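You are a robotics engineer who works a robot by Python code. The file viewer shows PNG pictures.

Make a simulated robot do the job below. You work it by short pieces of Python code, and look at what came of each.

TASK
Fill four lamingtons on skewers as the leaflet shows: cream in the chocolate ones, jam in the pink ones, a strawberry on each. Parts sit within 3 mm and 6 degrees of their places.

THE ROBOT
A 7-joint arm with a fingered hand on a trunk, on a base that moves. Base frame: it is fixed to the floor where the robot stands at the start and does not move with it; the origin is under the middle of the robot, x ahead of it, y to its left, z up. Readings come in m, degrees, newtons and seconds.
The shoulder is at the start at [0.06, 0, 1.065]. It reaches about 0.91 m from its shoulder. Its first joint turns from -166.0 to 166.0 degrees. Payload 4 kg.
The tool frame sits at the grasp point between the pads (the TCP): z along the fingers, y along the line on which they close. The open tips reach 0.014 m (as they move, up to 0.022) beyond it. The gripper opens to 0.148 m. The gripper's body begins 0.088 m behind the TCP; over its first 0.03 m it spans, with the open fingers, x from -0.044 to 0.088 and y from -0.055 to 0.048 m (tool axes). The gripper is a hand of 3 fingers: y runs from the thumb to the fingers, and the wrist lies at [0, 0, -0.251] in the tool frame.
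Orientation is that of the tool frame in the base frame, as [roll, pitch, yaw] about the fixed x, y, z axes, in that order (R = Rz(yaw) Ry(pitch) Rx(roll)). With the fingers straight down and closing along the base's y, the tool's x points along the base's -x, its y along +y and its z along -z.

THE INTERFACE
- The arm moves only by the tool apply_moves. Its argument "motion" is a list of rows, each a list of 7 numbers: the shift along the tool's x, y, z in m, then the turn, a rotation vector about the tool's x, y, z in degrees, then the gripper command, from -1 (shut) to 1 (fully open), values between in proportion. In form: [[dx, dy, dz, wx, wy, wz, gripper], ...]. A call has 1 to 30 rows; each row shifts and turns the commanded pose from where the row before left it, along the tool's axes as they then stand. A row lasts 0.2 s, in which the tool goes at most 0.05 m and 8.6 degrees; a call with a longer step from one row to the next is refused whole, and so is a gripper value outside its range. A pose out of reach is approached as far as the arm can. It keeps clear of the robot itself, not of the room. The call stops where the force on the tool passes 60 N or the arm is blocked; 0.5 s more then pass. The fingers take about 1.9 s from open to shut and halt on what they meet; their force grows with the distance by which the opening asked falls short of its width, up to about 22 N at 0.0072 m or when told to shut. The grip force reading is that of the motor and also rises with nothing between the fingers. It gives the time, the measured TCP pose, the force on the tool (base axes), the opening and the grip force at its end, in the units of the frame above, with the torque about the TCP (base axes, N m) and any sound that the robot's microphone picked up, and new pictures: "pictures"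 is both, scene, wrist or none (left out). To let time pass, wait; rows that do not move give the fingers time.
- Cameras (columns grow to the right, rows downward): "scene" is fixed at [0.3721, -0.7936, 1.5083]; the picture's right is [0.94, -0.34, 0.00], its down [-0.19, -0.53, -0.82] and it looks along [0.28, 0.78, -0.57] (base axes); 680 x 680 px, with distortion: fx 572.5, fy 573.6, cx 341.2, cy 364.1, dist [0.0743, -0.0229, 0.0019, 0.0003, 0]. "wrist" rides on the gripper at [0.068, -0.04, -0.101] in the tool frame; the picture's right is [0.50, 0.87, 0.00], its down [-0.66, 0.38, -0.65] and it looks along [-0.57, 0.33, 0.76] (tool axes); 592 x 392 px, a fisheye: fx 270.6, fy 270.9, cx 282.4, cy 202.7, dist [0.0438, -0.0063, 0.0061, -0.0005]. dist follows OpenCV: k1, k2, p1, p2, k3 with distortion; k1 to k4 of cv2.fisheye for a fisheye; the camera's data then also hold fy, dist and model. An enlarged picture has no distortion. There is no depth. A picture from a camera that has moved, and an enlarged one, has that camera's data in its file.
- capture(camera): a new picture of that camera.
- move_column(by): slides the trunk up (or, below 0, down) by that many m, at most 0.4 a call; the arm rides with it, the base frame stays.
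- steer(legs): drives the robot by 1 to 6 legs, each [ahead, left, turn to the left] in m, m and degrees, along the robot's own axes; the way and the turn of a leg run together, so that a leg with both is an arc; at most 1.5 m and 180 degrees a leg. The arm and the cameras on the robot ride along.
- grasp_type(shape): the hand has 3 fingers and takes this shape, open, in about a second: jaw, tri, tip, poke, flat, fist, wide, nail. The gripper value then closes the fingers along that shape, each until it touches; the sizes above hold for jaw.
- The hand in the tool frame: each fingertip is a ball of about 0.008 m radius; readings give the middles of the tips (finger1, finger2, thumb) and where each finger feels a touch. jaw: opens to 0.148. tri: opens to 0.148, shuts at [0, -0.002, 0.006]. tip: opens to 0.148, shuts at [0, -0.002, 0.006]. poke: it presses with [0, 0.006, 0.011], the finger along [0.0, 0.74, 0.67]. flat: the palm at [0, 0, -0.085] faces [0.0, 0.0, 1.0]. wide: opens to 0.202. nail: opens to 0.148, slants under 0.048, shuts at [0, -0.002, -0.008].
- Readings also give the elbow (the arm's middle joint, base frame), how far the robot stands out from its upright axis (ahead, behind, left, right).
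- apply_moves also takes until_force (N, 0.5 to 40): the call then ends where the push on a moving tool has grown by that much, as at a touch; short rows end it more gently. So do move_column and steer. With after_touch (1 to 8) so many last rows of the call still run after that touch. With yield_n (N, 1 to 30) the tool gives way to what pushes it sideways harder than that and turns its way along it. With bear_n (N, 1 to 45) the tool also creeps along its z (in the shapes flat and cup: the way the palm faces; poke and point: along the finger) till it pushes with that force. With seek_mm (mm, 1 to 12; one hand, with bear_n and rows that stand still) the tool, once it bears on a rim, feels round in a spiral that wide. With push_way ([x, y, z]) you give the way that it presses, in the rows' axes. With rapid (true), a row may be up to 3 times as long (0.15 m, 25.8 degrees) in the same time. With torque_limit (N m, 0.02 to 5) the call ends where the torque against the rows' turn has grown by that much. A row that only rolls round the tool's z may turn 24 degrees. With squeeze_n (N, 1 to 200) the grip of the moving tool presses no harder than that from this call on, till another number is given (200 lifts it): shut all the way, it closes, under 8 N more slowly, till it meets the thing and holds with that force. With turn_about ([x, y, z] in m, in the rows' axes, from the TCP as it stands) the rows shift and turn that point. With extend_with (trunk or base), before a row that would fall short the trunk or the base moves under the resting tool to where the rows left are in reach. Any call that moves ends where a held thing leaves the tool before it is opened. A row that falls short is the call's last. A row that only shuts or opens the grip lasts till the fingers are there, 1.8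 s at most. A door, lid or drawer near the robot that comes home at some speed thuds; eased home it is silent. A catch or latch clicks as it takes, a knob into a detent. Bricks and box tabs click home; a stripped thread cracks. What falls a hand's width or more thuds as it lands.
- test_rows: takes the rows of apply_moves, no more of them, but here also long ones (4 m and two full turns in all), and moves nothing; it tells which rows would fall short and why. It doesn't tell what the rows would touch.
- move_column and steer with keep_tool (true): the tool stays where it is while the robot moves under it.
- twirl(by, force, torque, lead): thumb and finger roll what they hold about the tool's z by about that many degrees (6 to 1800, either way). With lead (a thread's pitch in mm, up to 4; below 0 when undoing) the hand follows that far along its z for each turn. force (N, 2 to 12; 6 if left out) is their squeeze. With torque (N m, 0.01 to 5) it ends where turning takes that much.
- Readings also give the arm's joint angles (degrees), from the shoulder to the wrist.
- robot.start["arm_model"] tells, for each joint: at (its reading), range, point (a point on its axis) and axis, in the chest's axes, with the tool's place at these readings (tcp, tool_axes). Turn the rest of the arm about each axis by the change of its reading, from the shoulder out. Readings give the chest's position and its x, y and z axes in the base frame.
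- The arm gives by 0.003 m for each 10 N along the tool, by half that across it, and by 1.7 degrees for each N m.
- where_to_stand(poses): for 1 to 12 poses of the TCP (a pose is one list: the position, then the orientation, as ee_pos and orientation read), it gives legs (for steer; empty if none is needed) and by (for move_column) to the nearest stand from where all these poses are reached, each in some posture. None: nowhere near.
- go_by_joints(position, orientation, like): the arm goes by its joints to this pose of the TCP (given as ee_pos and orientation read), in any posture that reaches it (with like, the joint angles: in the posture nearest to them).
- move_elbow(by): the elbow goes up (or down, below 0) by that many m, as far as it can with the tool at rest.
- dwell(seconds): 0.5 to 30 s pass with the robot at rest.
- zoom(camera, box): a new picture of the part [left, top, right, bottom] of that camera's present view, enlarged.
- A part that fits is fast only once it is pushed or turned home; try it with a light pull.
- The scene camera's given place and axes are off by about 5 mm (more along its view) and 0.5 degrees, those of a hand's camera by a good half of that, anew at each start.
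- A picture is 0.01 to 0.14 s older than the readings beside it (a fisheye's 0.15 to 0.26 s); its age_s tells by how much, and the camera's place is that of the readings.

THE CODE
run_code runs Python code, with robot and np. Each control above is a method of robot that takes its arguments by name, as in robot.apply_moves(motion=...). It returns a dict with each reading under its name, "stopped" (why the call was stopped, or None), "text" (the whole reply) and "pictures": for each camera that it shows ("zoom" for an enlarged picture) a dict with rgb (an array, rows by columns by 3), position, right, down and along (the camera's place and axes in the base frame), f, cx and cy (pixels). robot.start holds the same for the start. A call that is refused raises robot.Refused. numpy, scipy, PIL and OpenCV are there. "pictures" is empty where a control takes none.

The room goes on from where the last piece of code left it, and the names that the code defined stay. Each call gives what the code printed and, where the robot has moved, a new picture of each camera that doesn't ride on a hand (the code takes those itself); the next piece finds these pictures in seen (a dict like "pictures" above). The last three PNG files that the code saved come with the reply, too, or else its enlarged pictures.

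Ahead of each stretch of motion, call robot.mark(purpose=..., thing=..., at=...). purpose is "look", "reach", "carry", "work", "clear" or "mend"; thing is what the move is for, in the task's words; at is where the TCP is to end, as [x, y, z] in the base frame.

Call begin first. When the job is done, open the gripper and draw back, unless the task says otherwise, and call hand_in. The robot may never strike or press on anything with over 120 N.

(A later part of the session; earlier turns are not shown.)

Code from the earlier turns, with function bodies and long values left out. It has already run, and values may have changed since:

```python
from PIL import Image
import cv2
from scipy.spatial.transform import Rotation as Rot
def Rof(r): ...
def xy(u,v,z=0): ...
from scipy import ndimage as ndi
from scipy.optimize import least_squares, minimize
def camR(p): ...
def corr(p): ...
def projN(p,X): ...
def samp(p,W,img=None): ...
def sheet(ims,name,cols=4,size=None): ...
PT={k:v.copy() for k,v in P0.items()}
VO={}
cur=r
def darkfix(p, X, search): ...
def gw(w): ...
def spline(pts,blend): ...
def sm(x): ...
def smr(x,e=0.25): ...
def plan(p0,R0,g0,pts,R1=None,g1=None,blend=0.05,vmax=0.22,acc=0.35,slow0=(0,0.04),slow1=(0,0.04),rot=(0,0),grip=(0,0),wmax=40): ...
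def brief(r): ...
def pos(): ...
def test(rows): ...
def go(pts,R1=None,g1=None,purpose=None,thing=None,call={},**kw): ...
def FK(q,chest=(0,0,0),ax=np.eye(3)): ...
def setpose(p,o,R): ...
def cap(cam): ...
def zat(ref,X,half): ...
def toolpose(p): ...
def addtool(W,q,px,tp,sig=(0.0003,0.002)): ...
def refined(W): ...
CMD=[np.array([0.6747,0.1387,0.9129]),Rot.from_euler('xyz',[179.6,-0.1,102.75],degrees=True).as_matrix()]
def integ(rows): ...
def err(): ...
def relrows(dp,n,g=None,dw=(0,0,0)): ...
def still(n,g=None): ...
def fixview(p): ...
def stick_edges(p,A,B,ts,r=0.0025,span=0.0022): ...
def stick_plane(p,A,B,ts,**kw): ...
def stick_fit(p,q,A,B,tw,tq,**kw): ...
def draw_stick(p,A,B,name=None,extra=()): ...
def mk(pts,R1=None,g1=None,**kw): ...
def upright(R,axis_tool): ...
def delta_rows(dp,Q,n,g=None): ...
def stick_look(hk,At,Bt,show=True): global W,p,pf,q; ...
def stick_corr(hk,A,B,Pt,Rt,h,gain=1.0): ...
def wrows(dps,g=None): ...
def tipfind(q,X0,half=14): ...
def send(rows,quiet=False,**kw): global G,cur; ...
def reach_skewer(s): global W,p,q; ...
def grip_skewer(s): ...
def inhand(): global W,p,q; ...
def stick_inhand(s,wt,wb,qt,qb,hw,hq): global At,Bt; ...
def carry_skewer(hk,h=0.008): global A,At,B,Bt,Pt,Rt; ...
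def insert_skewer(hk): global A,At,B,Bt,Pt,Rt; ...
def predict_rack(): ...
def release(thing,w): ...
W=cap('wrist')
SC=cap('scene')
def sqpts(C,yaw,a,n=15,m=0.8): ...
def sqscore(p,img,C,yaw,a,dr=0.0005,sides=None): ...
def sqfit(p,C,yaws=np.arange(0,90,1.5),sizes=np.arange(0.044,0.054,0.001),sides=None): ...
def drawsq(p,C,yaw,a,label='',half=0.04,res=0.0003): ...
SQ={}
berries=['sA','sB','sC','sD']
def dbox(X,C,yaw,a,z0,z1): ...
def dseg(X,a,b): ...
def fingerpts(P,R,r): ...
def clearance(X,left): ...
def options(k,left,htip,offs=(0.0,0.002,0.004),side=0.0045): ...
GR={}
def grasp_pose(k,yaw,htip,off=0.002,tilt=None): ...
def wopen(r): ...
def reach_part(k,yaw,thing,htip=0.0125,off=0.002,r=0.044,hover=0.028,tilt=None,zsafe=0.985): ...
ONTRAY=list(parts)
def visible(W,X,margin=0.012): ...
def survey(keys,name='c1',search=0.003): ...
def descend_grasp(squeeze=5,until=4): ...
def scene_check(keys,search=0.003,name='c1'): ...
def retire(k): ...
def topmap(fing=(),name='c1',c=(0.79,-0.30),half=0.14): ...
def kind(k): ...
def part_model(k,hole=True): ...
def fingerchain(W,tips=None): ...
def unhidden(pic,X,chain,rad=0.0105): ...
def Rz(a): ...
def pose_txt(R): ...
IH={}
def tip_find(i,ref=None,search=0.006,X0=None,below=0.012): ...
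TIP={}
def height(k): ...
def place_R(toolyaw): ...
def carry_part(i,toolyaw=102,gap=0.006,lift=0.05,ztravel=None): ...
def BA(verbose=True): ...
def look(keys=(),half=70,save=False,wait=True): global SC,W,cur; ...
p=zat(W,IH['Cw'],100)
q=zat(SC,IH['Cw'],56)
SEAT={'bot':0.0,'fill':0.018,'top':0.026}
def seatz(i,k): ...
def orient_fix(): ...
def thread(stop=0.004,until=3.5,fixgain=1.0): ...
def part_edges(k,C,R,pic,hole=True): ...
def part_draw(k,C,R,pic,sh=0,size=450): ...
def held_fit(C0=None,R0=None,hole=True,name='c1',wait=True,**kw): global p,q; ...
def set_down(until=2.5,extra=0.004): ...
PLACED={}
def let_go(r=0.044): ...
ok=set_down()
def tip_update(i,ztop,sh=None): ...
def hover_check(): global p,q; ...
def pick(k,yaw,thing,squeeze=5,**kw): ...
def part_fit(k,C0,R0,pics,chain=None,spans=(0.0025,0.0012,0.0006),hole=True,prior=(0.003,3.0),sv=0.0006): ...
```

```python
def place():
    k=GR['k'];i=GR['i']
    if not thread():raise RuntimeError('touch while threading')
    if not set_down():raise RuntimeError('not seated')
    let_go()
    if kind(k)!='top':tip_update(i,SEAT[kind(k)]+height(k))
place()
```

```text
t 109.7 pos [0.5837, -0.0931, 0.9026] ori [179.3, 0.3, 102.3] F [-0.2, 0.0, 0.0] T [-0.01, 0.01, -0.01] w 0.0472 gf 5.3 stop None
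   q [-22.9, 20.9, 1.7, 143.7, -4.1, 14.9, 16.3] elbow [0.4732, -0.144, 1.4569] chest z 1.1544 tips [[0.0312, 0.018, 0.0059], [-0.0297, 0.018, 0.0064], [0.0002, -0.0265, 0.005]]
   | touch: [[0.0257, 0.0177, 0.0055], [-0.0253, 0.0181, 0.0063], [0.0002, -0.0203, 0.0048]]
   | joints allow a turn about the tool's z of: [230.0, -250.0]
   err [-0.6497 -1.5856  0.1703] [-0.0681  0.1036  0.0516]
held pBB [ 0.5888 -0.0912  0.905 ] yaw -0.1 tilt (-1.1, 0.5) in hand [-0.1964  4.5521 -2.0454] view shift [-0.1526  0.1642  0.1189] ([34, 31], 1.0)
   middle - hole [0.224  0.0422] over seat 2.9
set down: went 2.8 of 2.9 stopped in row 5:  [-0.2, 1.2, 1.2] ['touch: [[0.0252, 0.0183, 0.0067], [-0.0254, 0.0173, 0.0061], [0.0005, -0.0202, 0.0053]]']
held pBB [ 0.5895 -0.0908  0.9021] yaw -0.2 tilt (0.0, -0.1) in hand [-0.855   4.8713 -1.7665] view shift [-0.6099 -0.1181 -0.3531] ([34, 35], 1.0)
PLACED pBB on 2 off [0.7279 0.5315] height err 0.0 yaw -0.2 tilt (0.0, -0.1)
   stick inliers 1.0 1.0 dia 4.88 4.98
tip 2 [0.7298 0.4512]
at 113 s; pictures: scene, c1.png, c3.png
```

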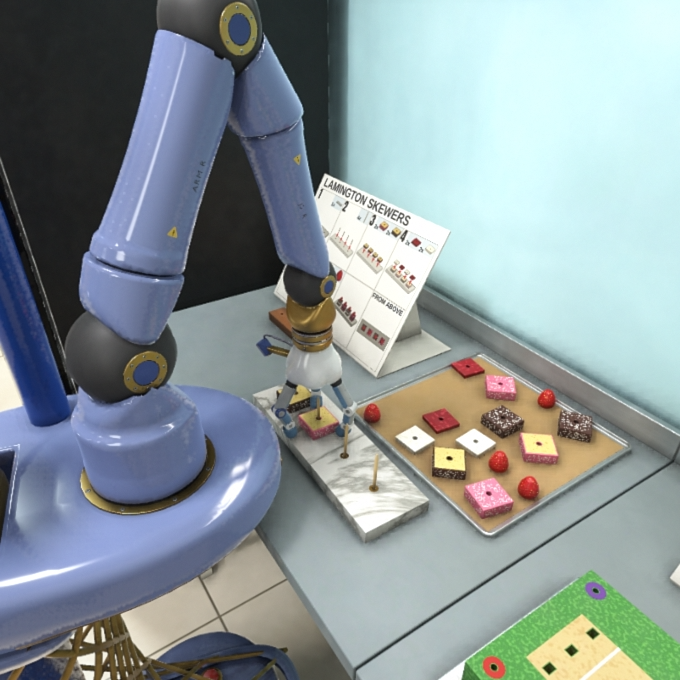

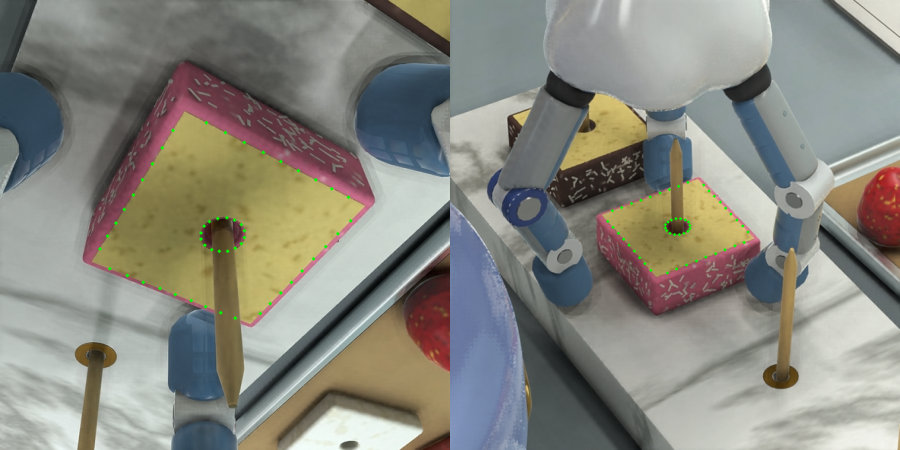

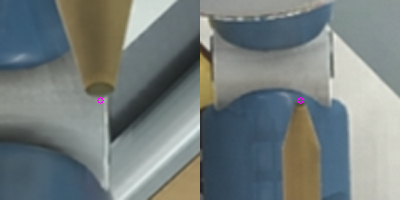

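```python
options('cBA',ONTRAY+berries,0.0135,offs=(0.002,0.004,0.005),side=0.0035)
pick('cBA',151.7,'chocolate bottom',hover=0.023,off=0.004,htip=0.0135,r=0.043)
```

```text
cBA yaw 61.7 r 42.7 ['crB 2.2', 'crB 3.4', 'crB 4.0']
   cBA yaw 151.7 r 42.7 ['crB 3.1', 'crB 4.4', 'crB 5.1']
   cBA yaw 241.7 r 42.7 ['rim 3.1', 'rim 4.1', 'sB 3.5']
   cBA yaw -28.3 r 42.7 ['rim 2.4', 'rim 3.2', 'rim 3.7']
13 rows: every row is in reach
t 116.2 pos [0.7527, -0.2332, 0.9098] ori [-179.8, -0.4, 151.7] F [0.0, 0.5, -0.3] T [0.04, -0.01, -0.02] w 0.0707 gf 0.0 stop None
   q [7.0, 34.3, 4.0, 113.1, -4.3, 33.1, -61.7] elbow [0.5476, -0.2334, 1.4111] chest z 1.1544 tips [[0.038, 0.0218, 0.0049], [-0.0391, 0.0217, 0.0059], [0.0003, -0.0429, 0.0059]]
   | joints allow a turn about the tool's z of: [290.0, -160.0]
   err [-1.9321  0.574   1.8   ] [0.0135 0.447  0.0007]
hover cBA fit - map [-0.0315  0.0121  0.0837] yaw 61.7 61.7 shift [-0.2819 -0.3562 -0.4862] ([52, 26], 1.0)
wrist(tool axes) [-1.3515 -0.174   0.5992] [-0.0166  0.0271  0.1195] sd [0.3452 1.1589 1.3188] scene [-0.9193  1.9665  6.6317] [ 0.3754  0.1961 -0.1687]
rms 0.112 [('pBB', 'w0', 0.39), ('cTB', 'w0', 0.36), ('jA', 'w37', 0.32), ('S2t', 's', 0.32)]
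   map [0.0483 0.1035 0.2441] view [-0.2556 -0.2916 -0.4987]
down by [  1.9825  -0.2232 -24.7901]
t 119.8 pos [0.7556, -0.2341, 0.884] ori [-179.8, -0.3, 151.7] F [-0.4, -0.3, -0.7] T [0.01, 0.0, -0.04] w 0.0475 gf 5.1 stop None
   q [6.8, 38.0, 3.7, 112.4, -4.8, 30.0, -61.3] elbow [0.5668, -0.2296, 1.3992] chest z 1.1544 tips [[0.0313, 0.0172, 0.0062], [-0.0309, 0.0165, 0.0064], [0.0002, -0.0276, 0.0055]]
   | mean force: [-0.12, 0.05, 0.38]
   | touch: [[0.0254, 0.0171, 0.0055], [-0.0248, 0.0173, 0.0058], [0.0002, -0.0218, 0.0057]]
   | joints allow a turn about the tool's z of: [290.0, -160.0]
   err [-1.0146 -0.1028  0.7901] [-0.0339  0.359   0.0005]
held cBA [ 0.7584 -0.2309  0.8845] yaw -41.2 tilt (-0.3, -0.3) in hand [-0.8012  4.0226 -0.2366] view shift [-0.0301 -0.2744 -0.1915] ([52, 24], 1.0)
at 120 s; pictures: scene, c2.png, c1.png
```

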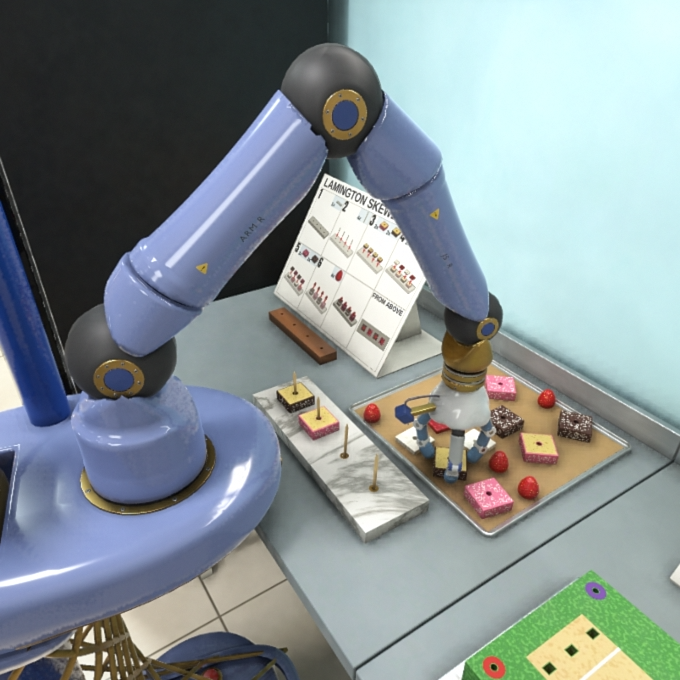

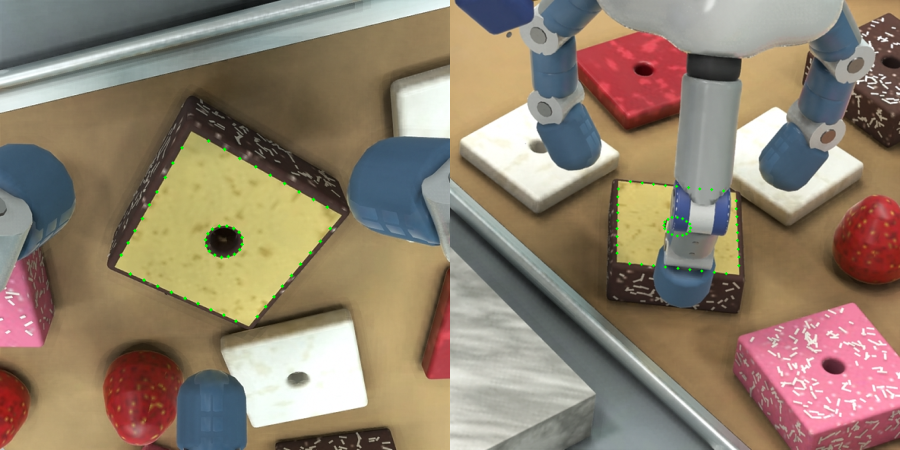

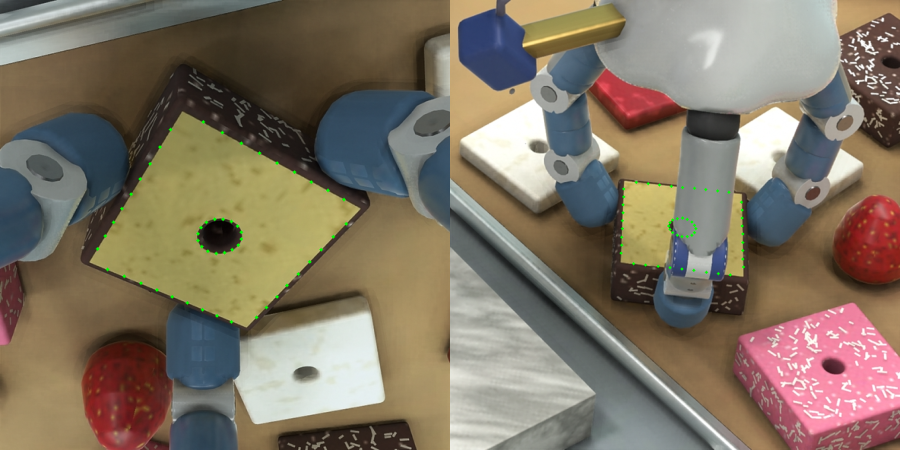

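```python
def deliver(i,**kw):
    T,_=tip_find(i);print('tip check',(T-TIP[i])*1e3)
    carry_part(i,**kw);k=GR['k'];d=IH['Cw']-IH['Rw'][:,2]*height(k)-TIP[i]
    if np.hypot(*d[:2])>0.004 or d[2]<0.0025 or IH['Rw'][2,2]<np.cos(np.radians(4)):raise RuntimeError('check before threading')
    place()
deliver(3)
```

```text
tip check [-0.7534 -0.1365  0.511 ]
12 rows: every row is in reach
t 122.6 pos [0.605, -0.1727, 0.9735] ori [-179.1, -0.7, 103.1] F [-0.1, 0.1, -0.3] T [0.01, -0.02, 0.02] w 0.0487 gf 5.2 stop None
   q [-8.4, 8.0, -2.1, 141.1, 1.5, 31.9, -7.9] elbow [0.4129, -0.1951, 1.4844] chest z 1.1544 tips [[0.0313, 0.0172, 0.0062], [-0.0309, 0.0165, 0.0064], [-0.0002, -0.0279, 0.005]]
   | touch: [[0.0248, 0.0174, 0.0066], [-0.0233, 0.017, 0.007], [0.0009, -0.0208, 0.0055]]
   | joints allow a turn about the tool's z of: [240.0, -170.0]
   err [-0.4762 -1.5328  1.5675] [0.1686 0.3336 0.2182]
held cBA [ 0.6088 -0.1727  0.9756] yaw 0.5 tilt (1.1, -0.1) in hand [-0.6527  3.3362 -1.1391] view shift [ 0.1262 -0.0315  0.0958] ([50, 45], 1.0)
   hole - tip [-1.1172 -1.5814  9.5322]
t 126.5 pos [0.6032, -0.1678, 0.9046] ori [-179.0, -0.7, 103.1] F [-0.2, -0.2, 0.2] T [0.03, 0.03, -0.02] w 0.048 gf 5.0 stop None
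   q [-8.2, 21.0, -0.8, 143.0, 2.8, 17.0, -8.3] elbow [0.4827, -0.185, 1.4546] chest z 1.1544 tips [[0.03, 0.0167, 0.0059], [-0.0309, 0.0165, 0.0064], [0.0004, -0.0283, 0.0067]]
   | touch: [[0.0251, 0.0167, 0.0057], [-0.0248, 0.0175, 0.0065], [0.0001, -0.0212, 0.0047]]
   | joints allow a turn about the tool's z of: [240.0, -230.0]
   err [0.6599 0.2724 2.0887] [0.1461 0.4311 0.2192]
held cBA [ 0.606  -0.1677  0.906 ] yaw 0.2 tilt (0.4, -0.6) in hand [-0.7129  3.2953 -1.2482] view shift [-0.203  -0.0839 -0.1487] ([32, 31], 1.0)
   middle - hole [0.4082 1.9627] over seat 3.8
set down: went 2.7 of 3.8 stopped in row 5:  [-0.6, -1.4, 1.4] ['touch: [[0.0249, 0.0166, 0.0059], [-0.0249, 0.0177, 0.006], [-0.0005, -0.0212, 0.0063]]']
held cBA [ 0.6052 -0.1694  0.9027] yaw 0.4 tilt (-0.2, -0.0) in hand [-0.8591  3.4731 -1.4672] view shift [ 0.1239 -0.4273 -0.3354] ([35, 35], 1.0)
PLACED cBA on 3 off [-0.3048  0.0997] height err 0.5 yaw 0.4 tilt (-0.2, -0.0)
   stick inliers 1.0 0.9 dia 4.89 5.22
tip 3 [2.086 4.36 ]
at 130 s; pictures: scene, c1.png, c3.png
```

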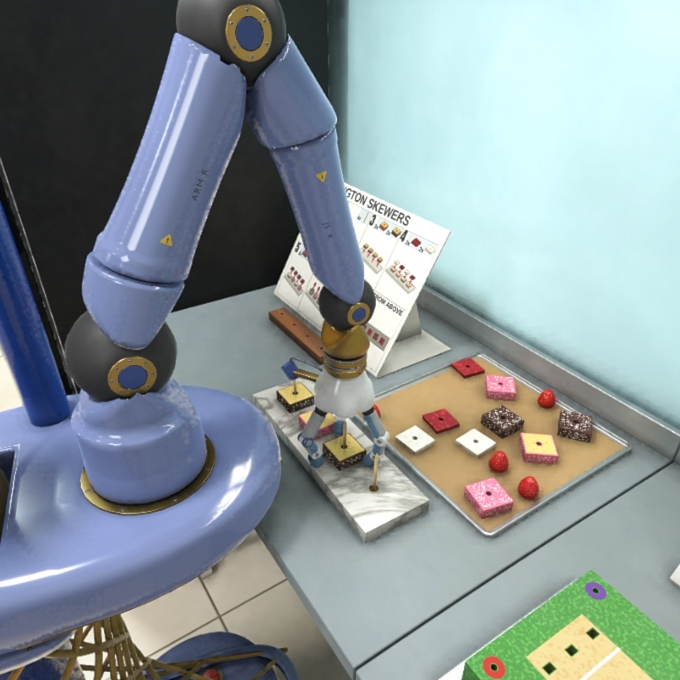

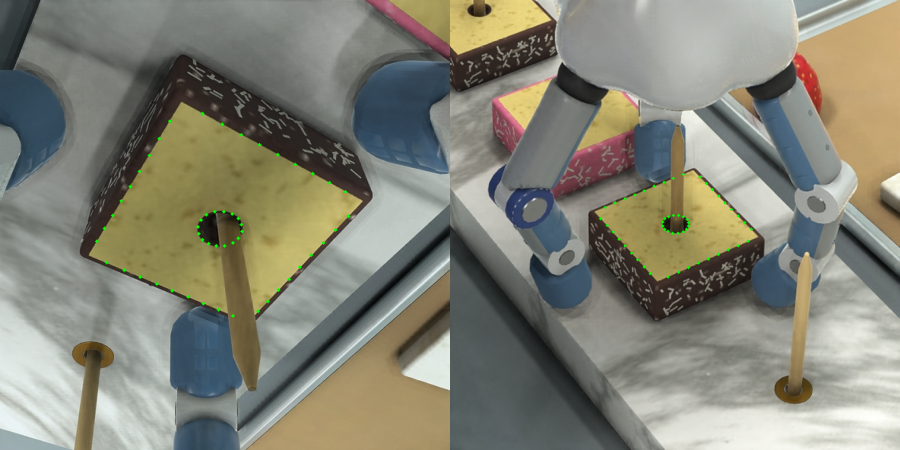

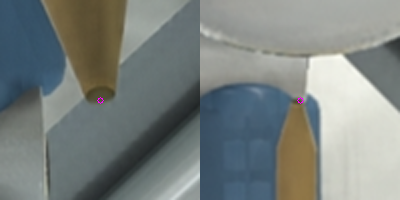

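```python
pick('pBA',64.2,'pink bottom',hover=0.023,off=0.003,htip=0.0125,r=0.044)
deliver(4)
```

```text
13 rows: every row is in reach
t 133.1 pos [0.9025, -0.2441, 0.9062] ori [-179.8, 0.1, 64.5] F [0.8, -0.3, 0.7] T [-0.01, -0.01, 0.04] w 0.072 gf 0.0 stop None
   q [-1.7, 54.7, -9.4, 72.6, 9.5, 53.7, 16.0] elbow [0.6251, -0.2049, 1.3204] chest z 1.1544 tips [[0.0383, 0.0217, 0.0069], [-0.0382, 0.0218, 0.0064], [0.0011, -0.0439, 0.0065]]
   | joints allow a turn about the tool's z of: [180.0, -220.0]
   err [-1.8641  1.6758 -0.8   ] [-0.0036  0.2236  0.2998]
hover pBA fit - map [-0.5528 -0.3908  0.5062] yaw 64.1 64.2 shift [ 1.1593 -0.3739  0.6607] ([52, 46], 1.0)
wrist(tool axes) [-1.1127  0.1314  0.7435] [-0.0065 -0.0031  0.1338] sd [0.3158 1.1538 1.3252] scene [-1.3197  2.0308  7.5548] [ 0.3826  0.2119 -0.1496]
rms 0.12 [('pBB', 'w0', 0.39), ('cTB', 'w0', 0.36), ('cTA', 'w48', 0.35), ('jA', 'w37', 0.31)]
   map [-0.466   0.1773  0.0669] view [ 0.9363 -0.1812  0.0141]
down by [ -0.4018  -1.5322 -21.0062]
t 136.6 pos [0.9035, -0.2475, 0.8849] ori [-179.8, 0.1, 64.5] F [-0.6, 0.0, 0.2] T [0.02, 0.01, 0.0] w 0.0492 gf 5.0 stop None
   q [-1.2, 56.9, -9.2, 72.3, 9.7, 51.8, 15.6] elbow [0.6299, -0.2038, 1.3092] chest z 1.1544 tips [[0.0313, 0.0165, 0.006], [-0.0308, 0.016, 0.0055], [0.0002, -0.0293, 0.0057]]
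   | mean force: [-0.04, -0.24, -0.1]
   | touch: [[0.0246, 0.0165, 0.0062], [-0.0252, 0.0168, 0.0061], [0.0001, -0.023, 0.0053]]
   | joints allow a turn about the tool's z of: [180.0, -220.0]
   err [-0.4624 -0.192  -1.0938] [-0.0036  0.2236  0.2998]
held pBA [ 0.9068 -0.2479  0.8851] yaw -38.5 tilt (-0.2, -0.3) in hand [0.1183 3.0355 0.0608] view shift [-0.3112  0.6517  0.2991] ([50, 47], 1.0)
tip check [-0.8884  0.4943  0.4713]
13 rows: every row is in reach
t 139.6 pos [0.6218, -0.2463, 0.9721] ori [-179.7, 0.4, 103.1] F [0.1, -0.4, 0.2] T [0.01, 0.0, 0.02] w 0.0498 gf 4.8 stop None
   q [4.1, 10.2, -3.5, 138.3, -0.1, 31.7, -20.6] elbow [0.425, -0.2146, 1.4792] chest z 1.1544 tips [[0.0313, 0.0179, 0.0059], [-0.0313, 0.0182, 0.0049], [0.0001, -0.0284, 0.0049]]
   | touch: [[0.0251, 0.0182, 0.006], [-0.0249, 0.019, 0.0049], [-0.0007, -0.0225, 0.0051]]
   | joints allow a turn about the tool's z of: [260.0, -160.0]
   err [-1.5389  1.0852 -0.0627] [0.0477 0.0429 0.1367]
held pBA [ 0.6258 -0.2457  0.9733] yaw -0.1 tilt (0.2, 0.7) in hand [-0.4197  3.1918 -0.3525] view shift [ 0.0643 -0.0456 -0.044 ] ([52, 44], 1.0)
   hole - tip [-0.5631  0.6089  7.2513]
t 143.4 pos [0.6182, -0.249, 0.9038] ori [-179.6, 0.4, 103.1] F [-0.3, 0.0, -0.5] T [0.0, 0.03, 0.04] w 0.0499 gf 5.4 stop None
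   q [5.6, 22.1, -2.6, 140.4, 1.1, 17.7, -22.2] elbow [0.4892, -0.2251, 1.454] chest z 1.1544 tips [[0.0313, 0.0179, 0.0059], [-0.0313, 0.0182, 0.0049], [0.0001, -0.0284, 0.0049]]
   | touch: [[0.0245, 0.0183, 0.0054], [-0.0255, 0.0171, 0.005], [0.0, -0.0216, 0.005]]
   | joints allow a turn about the tool's z of: [260.0, -220.0]
   err [-1.6635 -0.1502 -1.1828] [0.0251 0.1404 0.1359]
held pBA [ 0.6222 -0.2485  0.9053] yaw -0.1 tilt (0.2, 0.7) in hand [-0.4425  3.4211 -0.2494] view shift [ 0.3701 -0.0675  0.058 ] ([34, 30], 1.0)
   middle - hole [-0.1029 -1.1908] over seat 3.1
set down: went 1.7 of 3.1 stopped in row 5:  [-0.5, -0.6, 0.6] ['touch: [[0.0247, 0.0179, 0.0058], [-0.0256, 0.0178, 0.0052], [0.0004, -0.0215, 0.0061]]']
held pBA [ 0.6233 -0.2472  0.9029] yaw 0.1 tilt (-0.0, -0.0) in hand [-0.3362  3.2906 -0.842 ] view shift [0.1392 0.2551 0.2504] ([35, 35], 1.0)
PLACED pBA on 4 off [1.0542 0.2658] height err 0.7 yaw 0.1 tilt (-0.0, -0.0)
   stick inliers 1.0 1.0 dia 4.82 4.86
tip 4 [ 0.7708 -0.2325]
at 147 s; pictures: scene, c2.png, c1.png, c3.png
```

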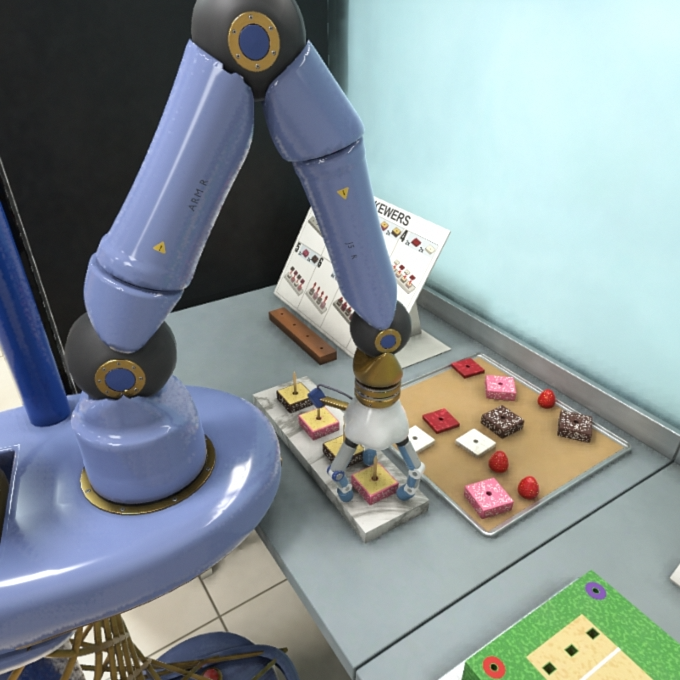

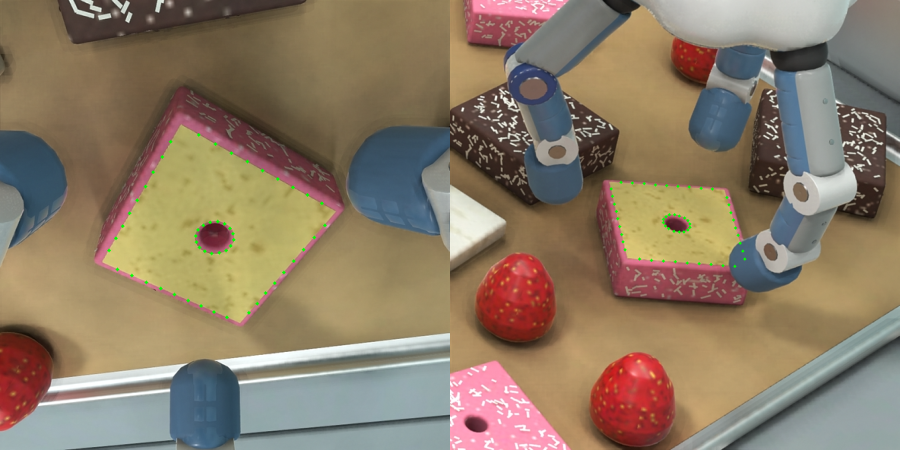

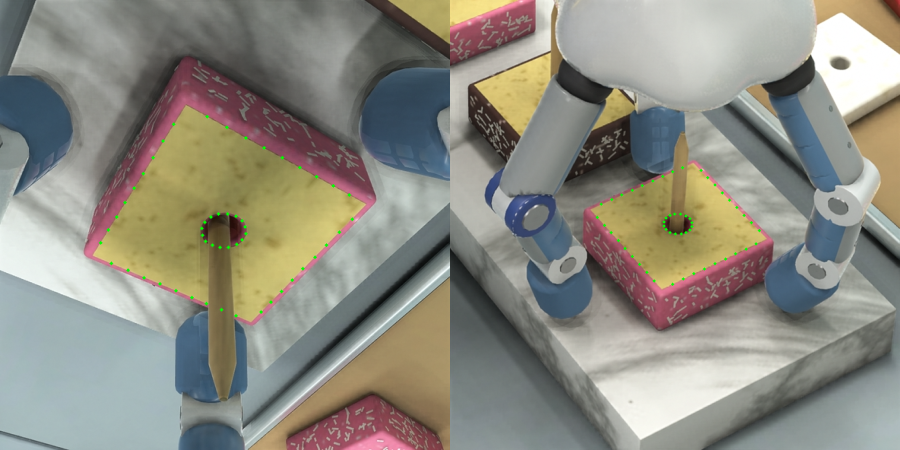

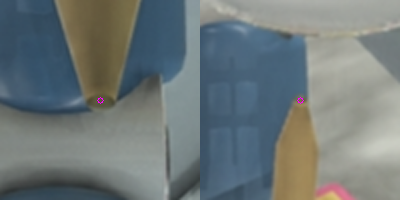

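```python
def descend_floor(squeeze=5,until=2.0):
    k=GR['k'];P,R=grasp_pose(k,GR['yaw'],0.0088,GR['off'],GR['tilt']);Pt,Rt=refined(W);d=P-Pt;print('down by',d*1e3)
    if 'dP' in GR and GR['dP'] is not None:d=d+GR['dP']
    robot.mark(purpose='reach',thing=GR['thing'],at=list(map(float,Pt+d)))
    h=-d[2];n=int(np.ceil((h-0.003)/0.0045));lat=np.array([d[0],d[1],0]);f=np.diff(np.concatenate([[0],sm(np.arange(1,n+1)/2)]));z0=pos()[2]
    r=send(wrows([lat*f[i]+[0,0,-(h-0.003)/n] for i in range(n)]+[[0,0,-0.0015]]*5),until_force=until)
    went=z0-pos()[2];print('went',went*1e3,'of',h*1e3)
    return bool(r['stopped']) and went>h-0.0025
reach_part('crB',109.1,'cream',htip=0.0088,off=0.003,r=0.0435,hover=0.018)
hover_check()
ok=descend_floor();print(ok)
q=zat(cap('scene'),pos(),56);Image.fromarray(q['rgb']).save('sz.png')
```

```text
11 rows: every row is in reach
t 149.4 pos [0.8194, -0.2004, 0.8966] ori [-179.6, 0.1, 109.1] F [0.0, -0.2, -0.1] T [0.01, 0.03, -0.03] w 0.0717 gf 0.0 stop None
   q [-0.5, 43.3, 0.2, 97.4, -0.5, 39.5, -18.0] elbow [0.5878, -0.2044, 1.3751] chest z 1.1544 tips [[0.0373, 0.0217, 0.0063], [-0.0377, 0.022, 0.0057], [0.0009, -0.0443, 0.0057]]
   | joints allow a turn about the tool's z of: [230.0, -200.0]
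   err [-0.6745 -0.4427 -1.7   ] [-0.2254  0.3453 -0.0003]
hover crB fit - map [-0.2299 -0.1948  0.7501] yaw 19.2 19.1 shift [ 0.3593 -0.6337 -0.3184] ([52, 46], 0.98)
wrist(tool axes) [-1.1635  0.1555  0.7718] [ 0.0033 -0.0012  0.1412] sd [0.3039 1.1549 1.3273] scene [-1.3046  1.9907  7.6754] [ 0.3793  0.2105 -0.1429]
rms 0.123 [('pBB', 'w0', 0.4), ('cTB', 'w0', 0.35), ('jA', 'w37', 0.33), ('crB', 'w48', 0.3)]
   map [-0.0241  0.0219 -0.0267] view [ 0.2235 -0.3062 -0.0846]
down by [  0.342    0.9037 -16.5346]
t 152.2 pos [0.8199, -0.1986, 0.8781] ori [-179.7, 0.1, 109.1] F [-0.4, -0.9, 1.3] T [0.04, 0.0, -0.01] w 0.0717 gf 0.1 stop stopped in row 9: the force on the tool changed by as much as was asked; the commanded pose now lies on the row's line, as far along as the tool got
   q [-0.7, 45.4, 0.2, 97.4, -0.5, 37.4, -17.8] elbow [0.5979, -0.2007, 1.3655] chest z 1.1544 tips [[0.0373, 0.0217, 0.0063], [-0.0377, 0.022, 0.0057], [0.0009, -0.0443, 0.0057]]
   | touch: [[0.0371, 0.0237, 0.015], -, -]
   | joints allow a turn about the tool's z of: [230.0, -200.0]
   | stopped in row 9: the force on the tool changed by as much as was asked; the commanded pose now lies on the row's line, as far along as the tool got
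   err [-0.5165  0.4536  0.    ] [-0.1927  0.2508 -0.0003]
went 18.80000000000004 of 16.534619521541117
True
at 152 s; pictures: scene, c2.png, sz.png
```

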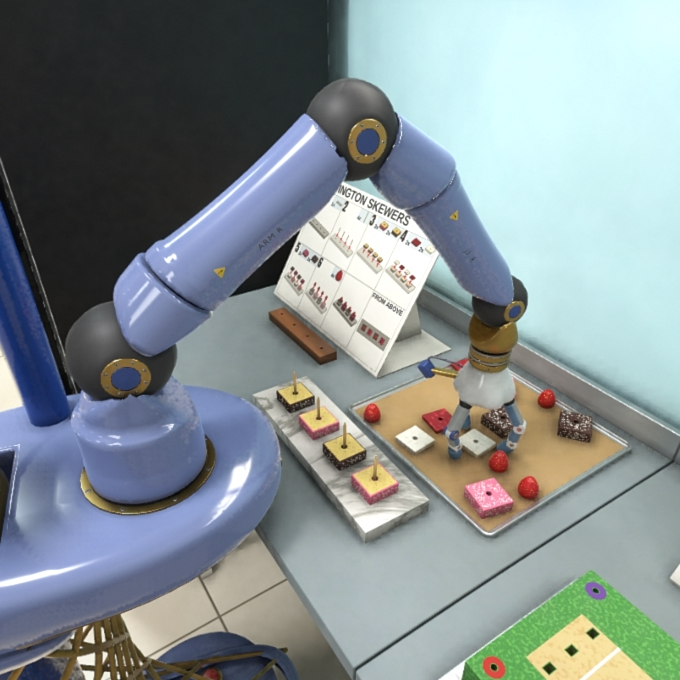

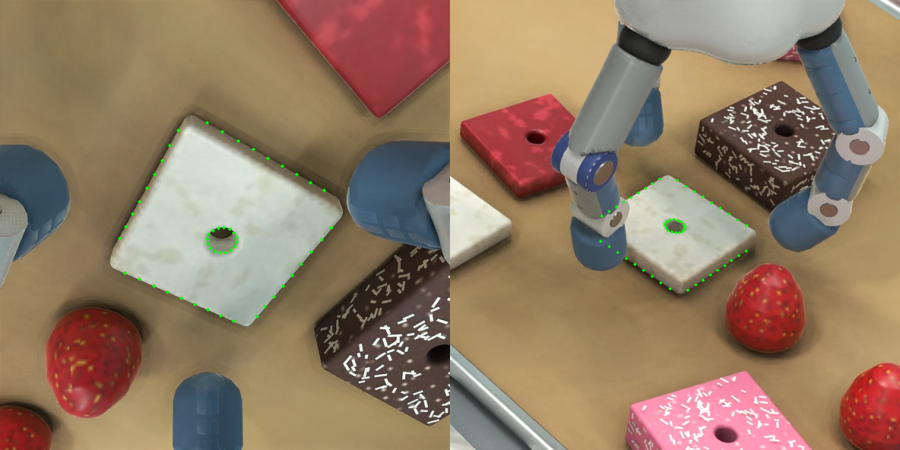

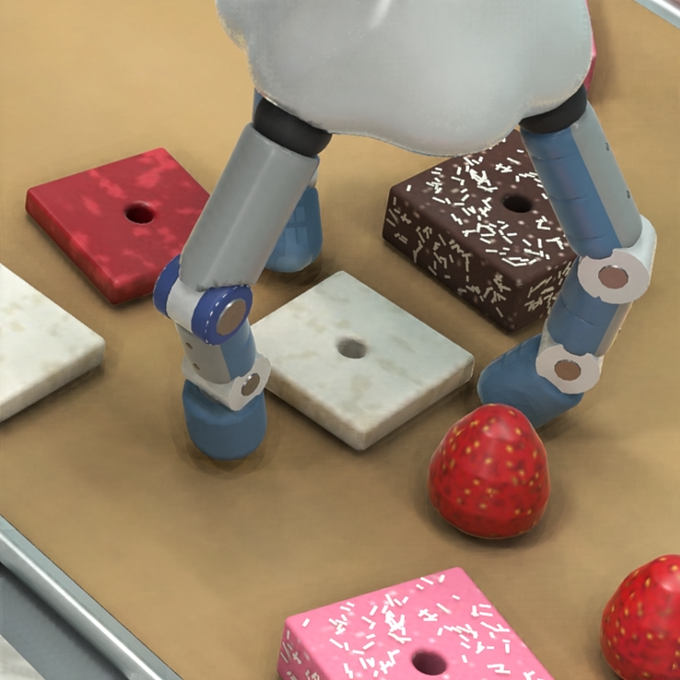

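```python
send(still(1,-1),squeeze_n=5)
held_fit(PT['crB'],Rz(SQ['crB'][0]),wait=False);
Image.fromarray(q['rgb']).save('sz.png')
```

```text
t 154.0 pos [0.8199, -0.1986, 0.8781] ori [-179.7, 0.1, 109.1] F [-0.2, 0.1, 0.7] T [-0.01, -0.03, 0.03] w 0.045 gf 4.8 stop None
   q [-0.8, 45.4, 0.2, 97.4, -0.6, 37.4, -17.7] elbow [0.5979, -0.2007, 1.3655] chest z 1.1544 tips [[0.03, 0.0169, 0.0061], [-0.0286, 0.0163, 0.0051], [0.0, -0.0251, 0.0048]]
   | mean force: [0.04, -0.07, 0.83]
   | touch: [[0.0239, 0.0161, 0.0074], [-0.0229, 0.0163, 0.0064], [0.0002, -0.0193, 0.0064]]
   | joints allow a turn about the tool's z of: [230.0, -200.0]
   err [-0.5165  0.4536  0.    ] [-0.1927  0.2508 -0.0003]
held crB [ 0.8239 -0.1973  0.8744] yaw 7.7 tilt (0.4, 0.3) in hand [0.0551 4.0598 4.3819] view shift [ 0.1219 -0.0271  0.0297] ([41, 37], 0.95)
at 154 s; pictures: scene, c1.png, sz.png
```

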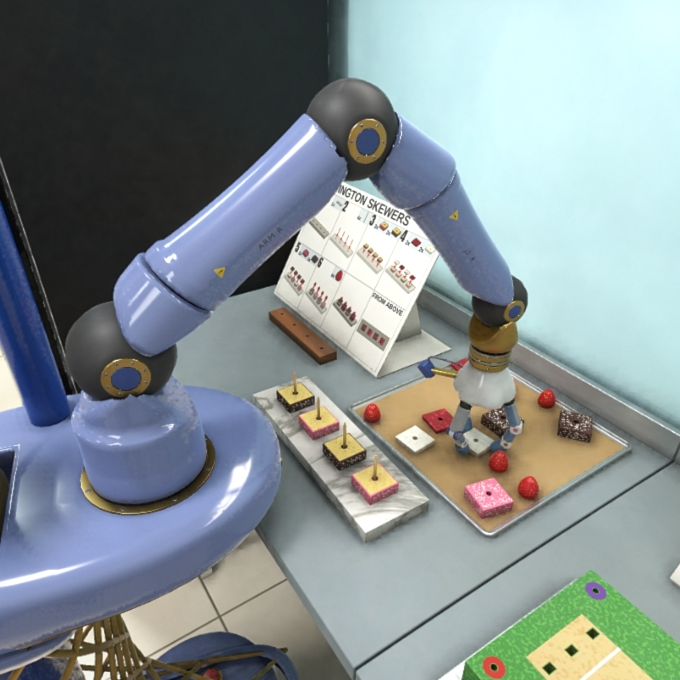

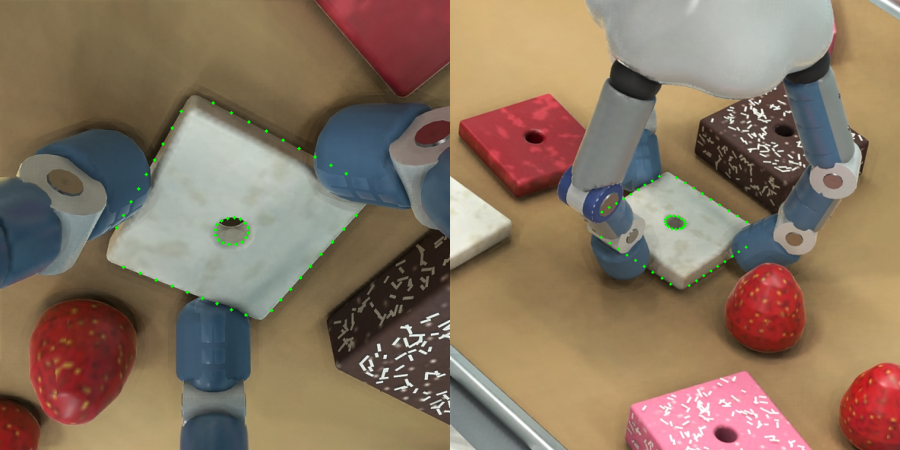

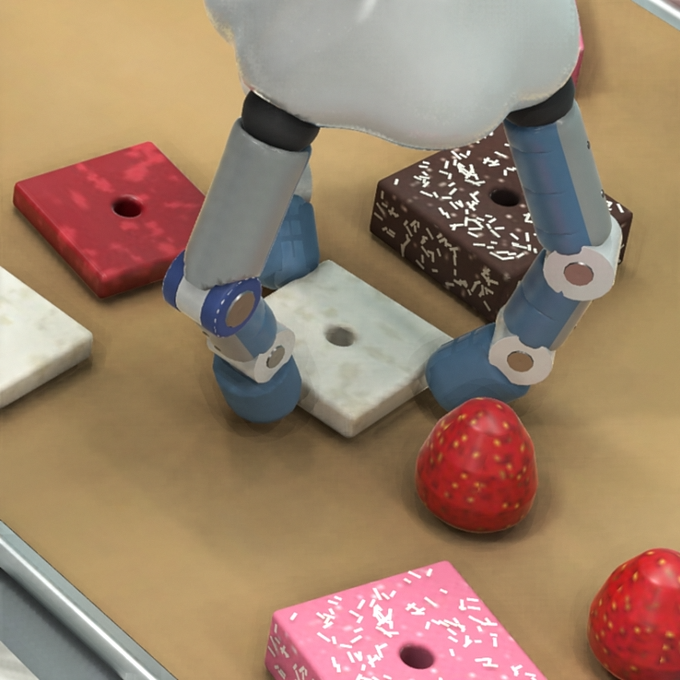

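```python
T,im=tip_find(3);print((T-TIP[3])*1e3);Image.fromarray(im).save('c3.png')
carry_part(3)
```

```text
[-0.6946 -0.3692 -0.0516]
11 rows: every row is in reach
t 156.7 pos [0.6034, -0.1669, 0.97] ori [-179.9, 0.2, 101.6] F [0.7, 0.2, 0.1] T [0.03, 0.01, 0.03] w 0.0442 gf 4.6 stop None
   q [-8.0, 8.0, 0.5, 142.1, -0.5, 30.0, -2.6] elbow [0.4139, -0.1945, 1.4838] chest z 1.1544 tips [[0.03, 0.0169, 0.0061], [-0.0286, 0.0163, 0.0051], [0.0, -0.0251, 0.0048]]
   | touch: [[0.0242, 0.0163, 0.0059], [-0.0228, 0.0156, 0.0065], [0.0001, -0.018, 0.0065]]
   | joints allow a turn about the tool's z of: [240.0, -230.0]
   err [-0.2305 -0.8598  3.7994] [-0.2763  0.2176  0.1953]
held crB [ 0.6069 -0.166   0.9657] yaw 0.0 tilt (0.1, -0.0) in hand [0.0311 4.2976 4.553 ] view shift [-0.6208 -0.1569 -0.4089] ([39, 37], 0.97)
   hole - tip [-0.6808 -0.8033  9.8884]
at 157 s; pictures: scene, c3.png, c1.png
```

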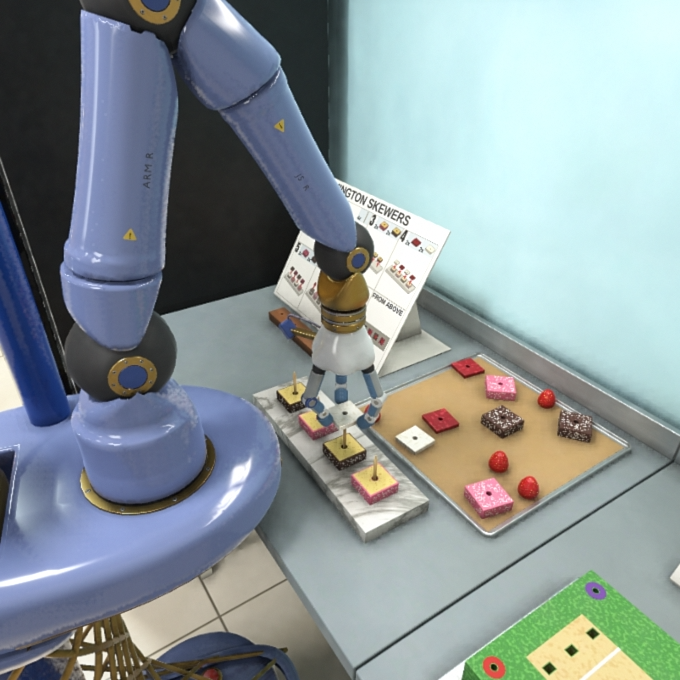

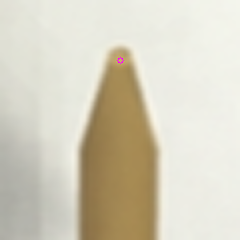

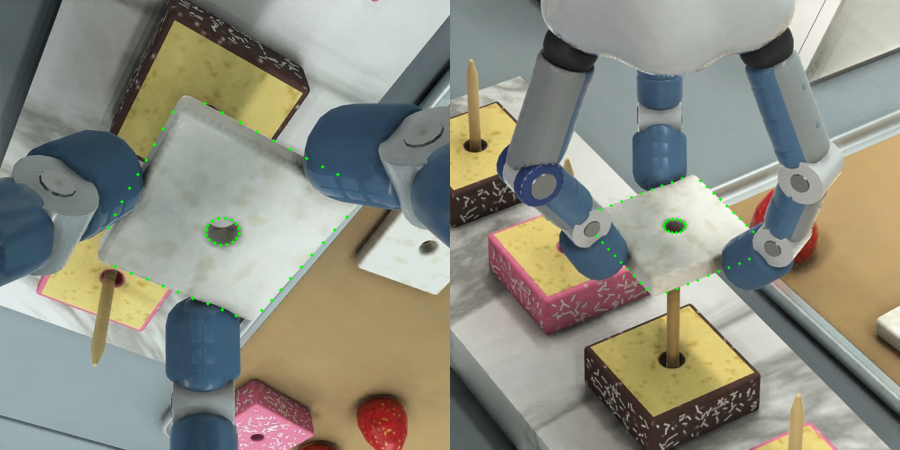

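```python
CMD[0]=CMD[0]+0.6*(pos()-CMD[0])
def go(pts,R1=None,g1=None,purpose=None,thing=None,call={},**kw):
    rows=mk(pts,R1,g1,**kw)
    if not test(rows): raise RuntimeError('out of reach')
    if purpose:robot.mark(purpose=purpose,thing=thing,at=[float(x) for x in pts[-1]])
    r=send(rows,**call)
    if r['stopped']:raise RuntimeError(r['stopped'])
    CMD[0]=CMD[0]+0.35*(pos()-CMD[0]);return r
SEAT.update(fill=0.0185,top=0.027)
place()
```

```text
t 159.8 pos [0.6009, -0.1681, 0.9167] ori [-179.8, 0.2, 101.6] F [0.0, -0.1, -0.2] T [0.01, -0.05, 0.02] w 0.0441 gf 5.4 stop None
   q [-7.8, 18.2, 0.3, 143.9, -0.8, 18.1, -2.7] elbow [0.47, -0.188, 1.4632] chest z 1.1544 tips [[0.0301, 0.0154, 0.0049], [-0.0287, 0.0154, 0.0049], [0.0, -0.0254, 0.0057]]
   | touch: [[0.0244, 0.0143, 0.0057], [-0.0227, 0.0153, 0.0056], [-0.0003, -0.0202, 0.0061]]
   | joints allow a turn about the tool's z of: [240.0, -230.0]
   err [-1.1983  1.682   0.0598] [-0.2962  0.3156  0.1952]
held crB [ 0.6048 -0.1676  0.9117] yaw -0.3 tilt (-0.1, 0.2) in hand [-0.2695  3.7746  4.7445] view shift [ 0.1044 -0.3878 -0.3279] ([25, 21], 0.96)
   middle - hole [-0.6081  1.5547] over seat 1.8
set down: went 0.6 of 1.8 stopped in row 3:  [0.3, -0.2, 1.7] ['touch: [[0.0235, 0.0152, 0.0053], [-0.0229, 0.0158, 0.0069], [0.0006, -0.02, 0.0064]]']
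held crB [ 0.6056 -0.1694  0.9116] yaw -0.1 tilt (-0.2, 0.0) in hand [-0.1506  3.6212  4.0873] view shift [ 0.0431 -0.6104 -0.6004] ([34, 34], 0.99)
PLACED crB on 3 off [ 0.147  -0.3014] height err 1.7 yaw -0.1 tilt (-0.2, 0.0)
   stick inliers 1.0 0.9 dia 4.92 4.92
tip 3 [0.47   1.6944]
at 163 s; pictures: scene, c1.png, c3.png
```

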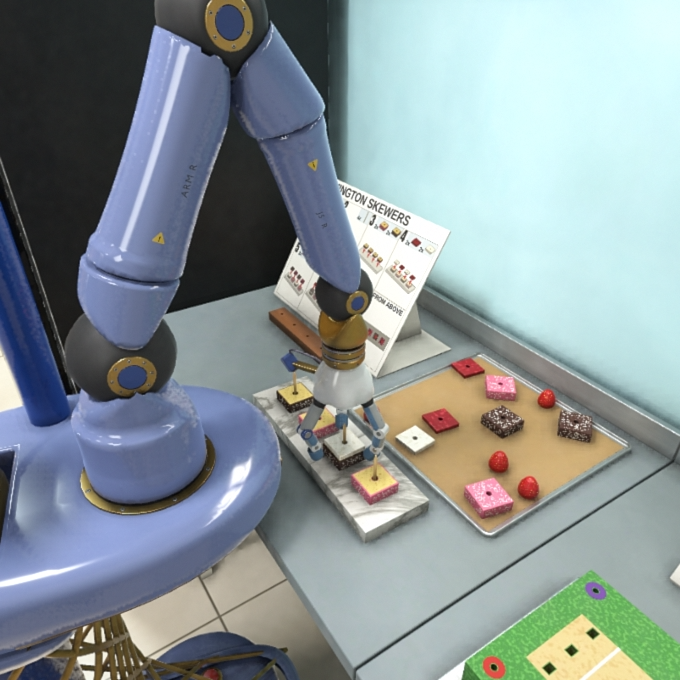

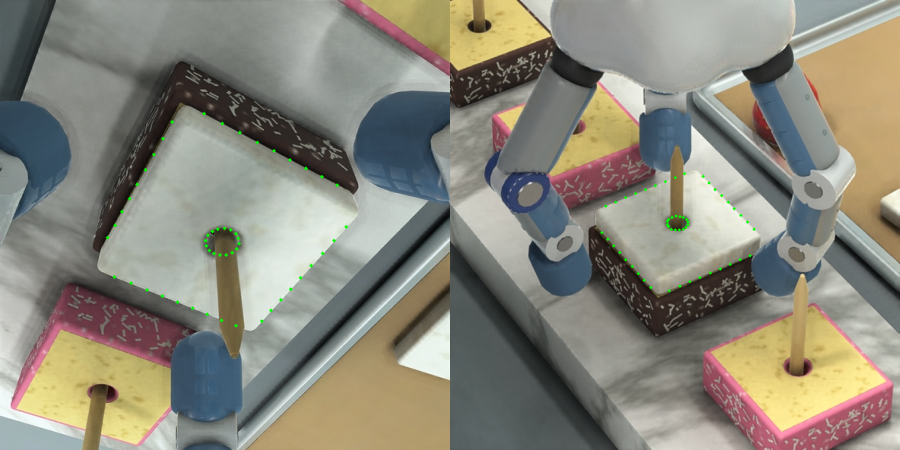

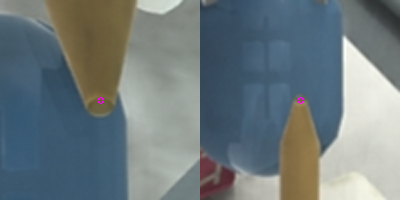

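```python
SEAT.update(fill=0.020,top=0.0285)
def pick_thin(k,yaw,thing,squeeze=5,**kw):
    reach_part(k,yaw,thing,htip=0.0075,**kw);hover_check()
    if not descend_floor():raise RuntimeError('touch on the way down')
    send(still(1,-1),squeeze_n=squeeze);held_fit(PT[k],Rz(SQ[k][0]),wait=False)
def descend_floor(until=2.0):
    k=GR['k'];P,R=grasp_pose(k,GR['yaw'],0.0072,GR['off'],GR['tilt']);Pt,Rt=refined(W);d=P-Pt
    if GR.get('dP') is not None:d=d+GR['dP']
    print('down by',d*1e3);robot.mark(purpose='reach',thing=GR['thing'],at=list(map(float,Pt+d)))
    h=-d[2];n=int(np.ceil((h-0.003)/0.0045));lat=np.array([d[0],d[1],0]);f=np.diff(np.concatenate([[0],sm(np.arange(1,n+1)/2)]));z0=pos()[2]
    r=send(wrows([lat*f[i]+[0,0,-(h-0.003)/n] for i in range(n)]+[[0,0,-0.0015]]*5),until_force=until)
    went=z0-pos()[2];print('went',went*1e3,'of',h*1e3)
    return bool(r['stopped']) and went>h-0.002
options('jA',ONTRAY+berries,0.0085,offs=(0.003,))
reach_part('jA',95.4,'jam',htip=0.0075,off=0.003,r=0.0435,hover=0.02);hover_check()
W_jA=fixview(W);Image.fromarray(W['rgb']).save('w.png')
zj=fixview(zat(W,PT['jB'],49));zr=fixview(zat(W,xy(0.76,-0.185,0.868),60));Image.fromarray(np.hstack([zj['rgb'],zr['rgb']])).save('wz.png')
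```

```text
jA yaw 5.4 r 42.1 ['crA -2.1']
   jA yaw 95.4 r 42.1 ['crA -6.3']
   jA yaw 185.4 r 42.1 ['crA 9.5']
   jA yaw 275.4 r 42.1 ['crA 10.9']
11 rows: every row is in reach
t 165.6 pos [0.7937, -0.1293, 0.8981] ori [-179.6, 0.2, 95.2] F [0.4, 0.4, 0.5] T [0.0, -0.01, -0.03] w 0.0713 gf 0.1 stop None
   q [-9.5, 40.9, -0.1, 102.1, -0.1, 37.3, 4.3] elbow [0.5736, -0.1659, 1.3827] chest z 1.1544 tips [[0.0383, 0.0221, 0.0058], [-0.0381, 0.0219, 0.0061], [0.0, -0.0438, 0.0057]]
   | joints allow a turn about the tool's z of: [210.0, -220.0]
   err [ 0.0538  0.5485 -0.9   ] [-0.2361  0.3798 -0.2007]
hover jA fit - map [-0.7018  0.05    0.4716] yaw 4.9 5.4 shift [ 0.196  -0.4787 -0.4442] ([52, 50], 0.92)
wrist(tool axes) [-1.1297  0.2426  0.8057] [-0.005  -0.0112  0.1307] sd [0.2952 1.155  1.3285] scene [-1.5128  1.846   7.6903] [ 0.3759  0.2204 -0.1532]
rms 0.127 [('pBB', 'w0', 0.41), ('jA', 'w37', 0.39), ('cTB', 'w0', 0.34), ('crB', 'w48', 0.33)]
   map [-0.0652  0.0503  0.107 ] view [ 0.3265 -0.3228 -0.5404]
at 166 s; pictures: scene, c2.png, w.png, wz.png
```

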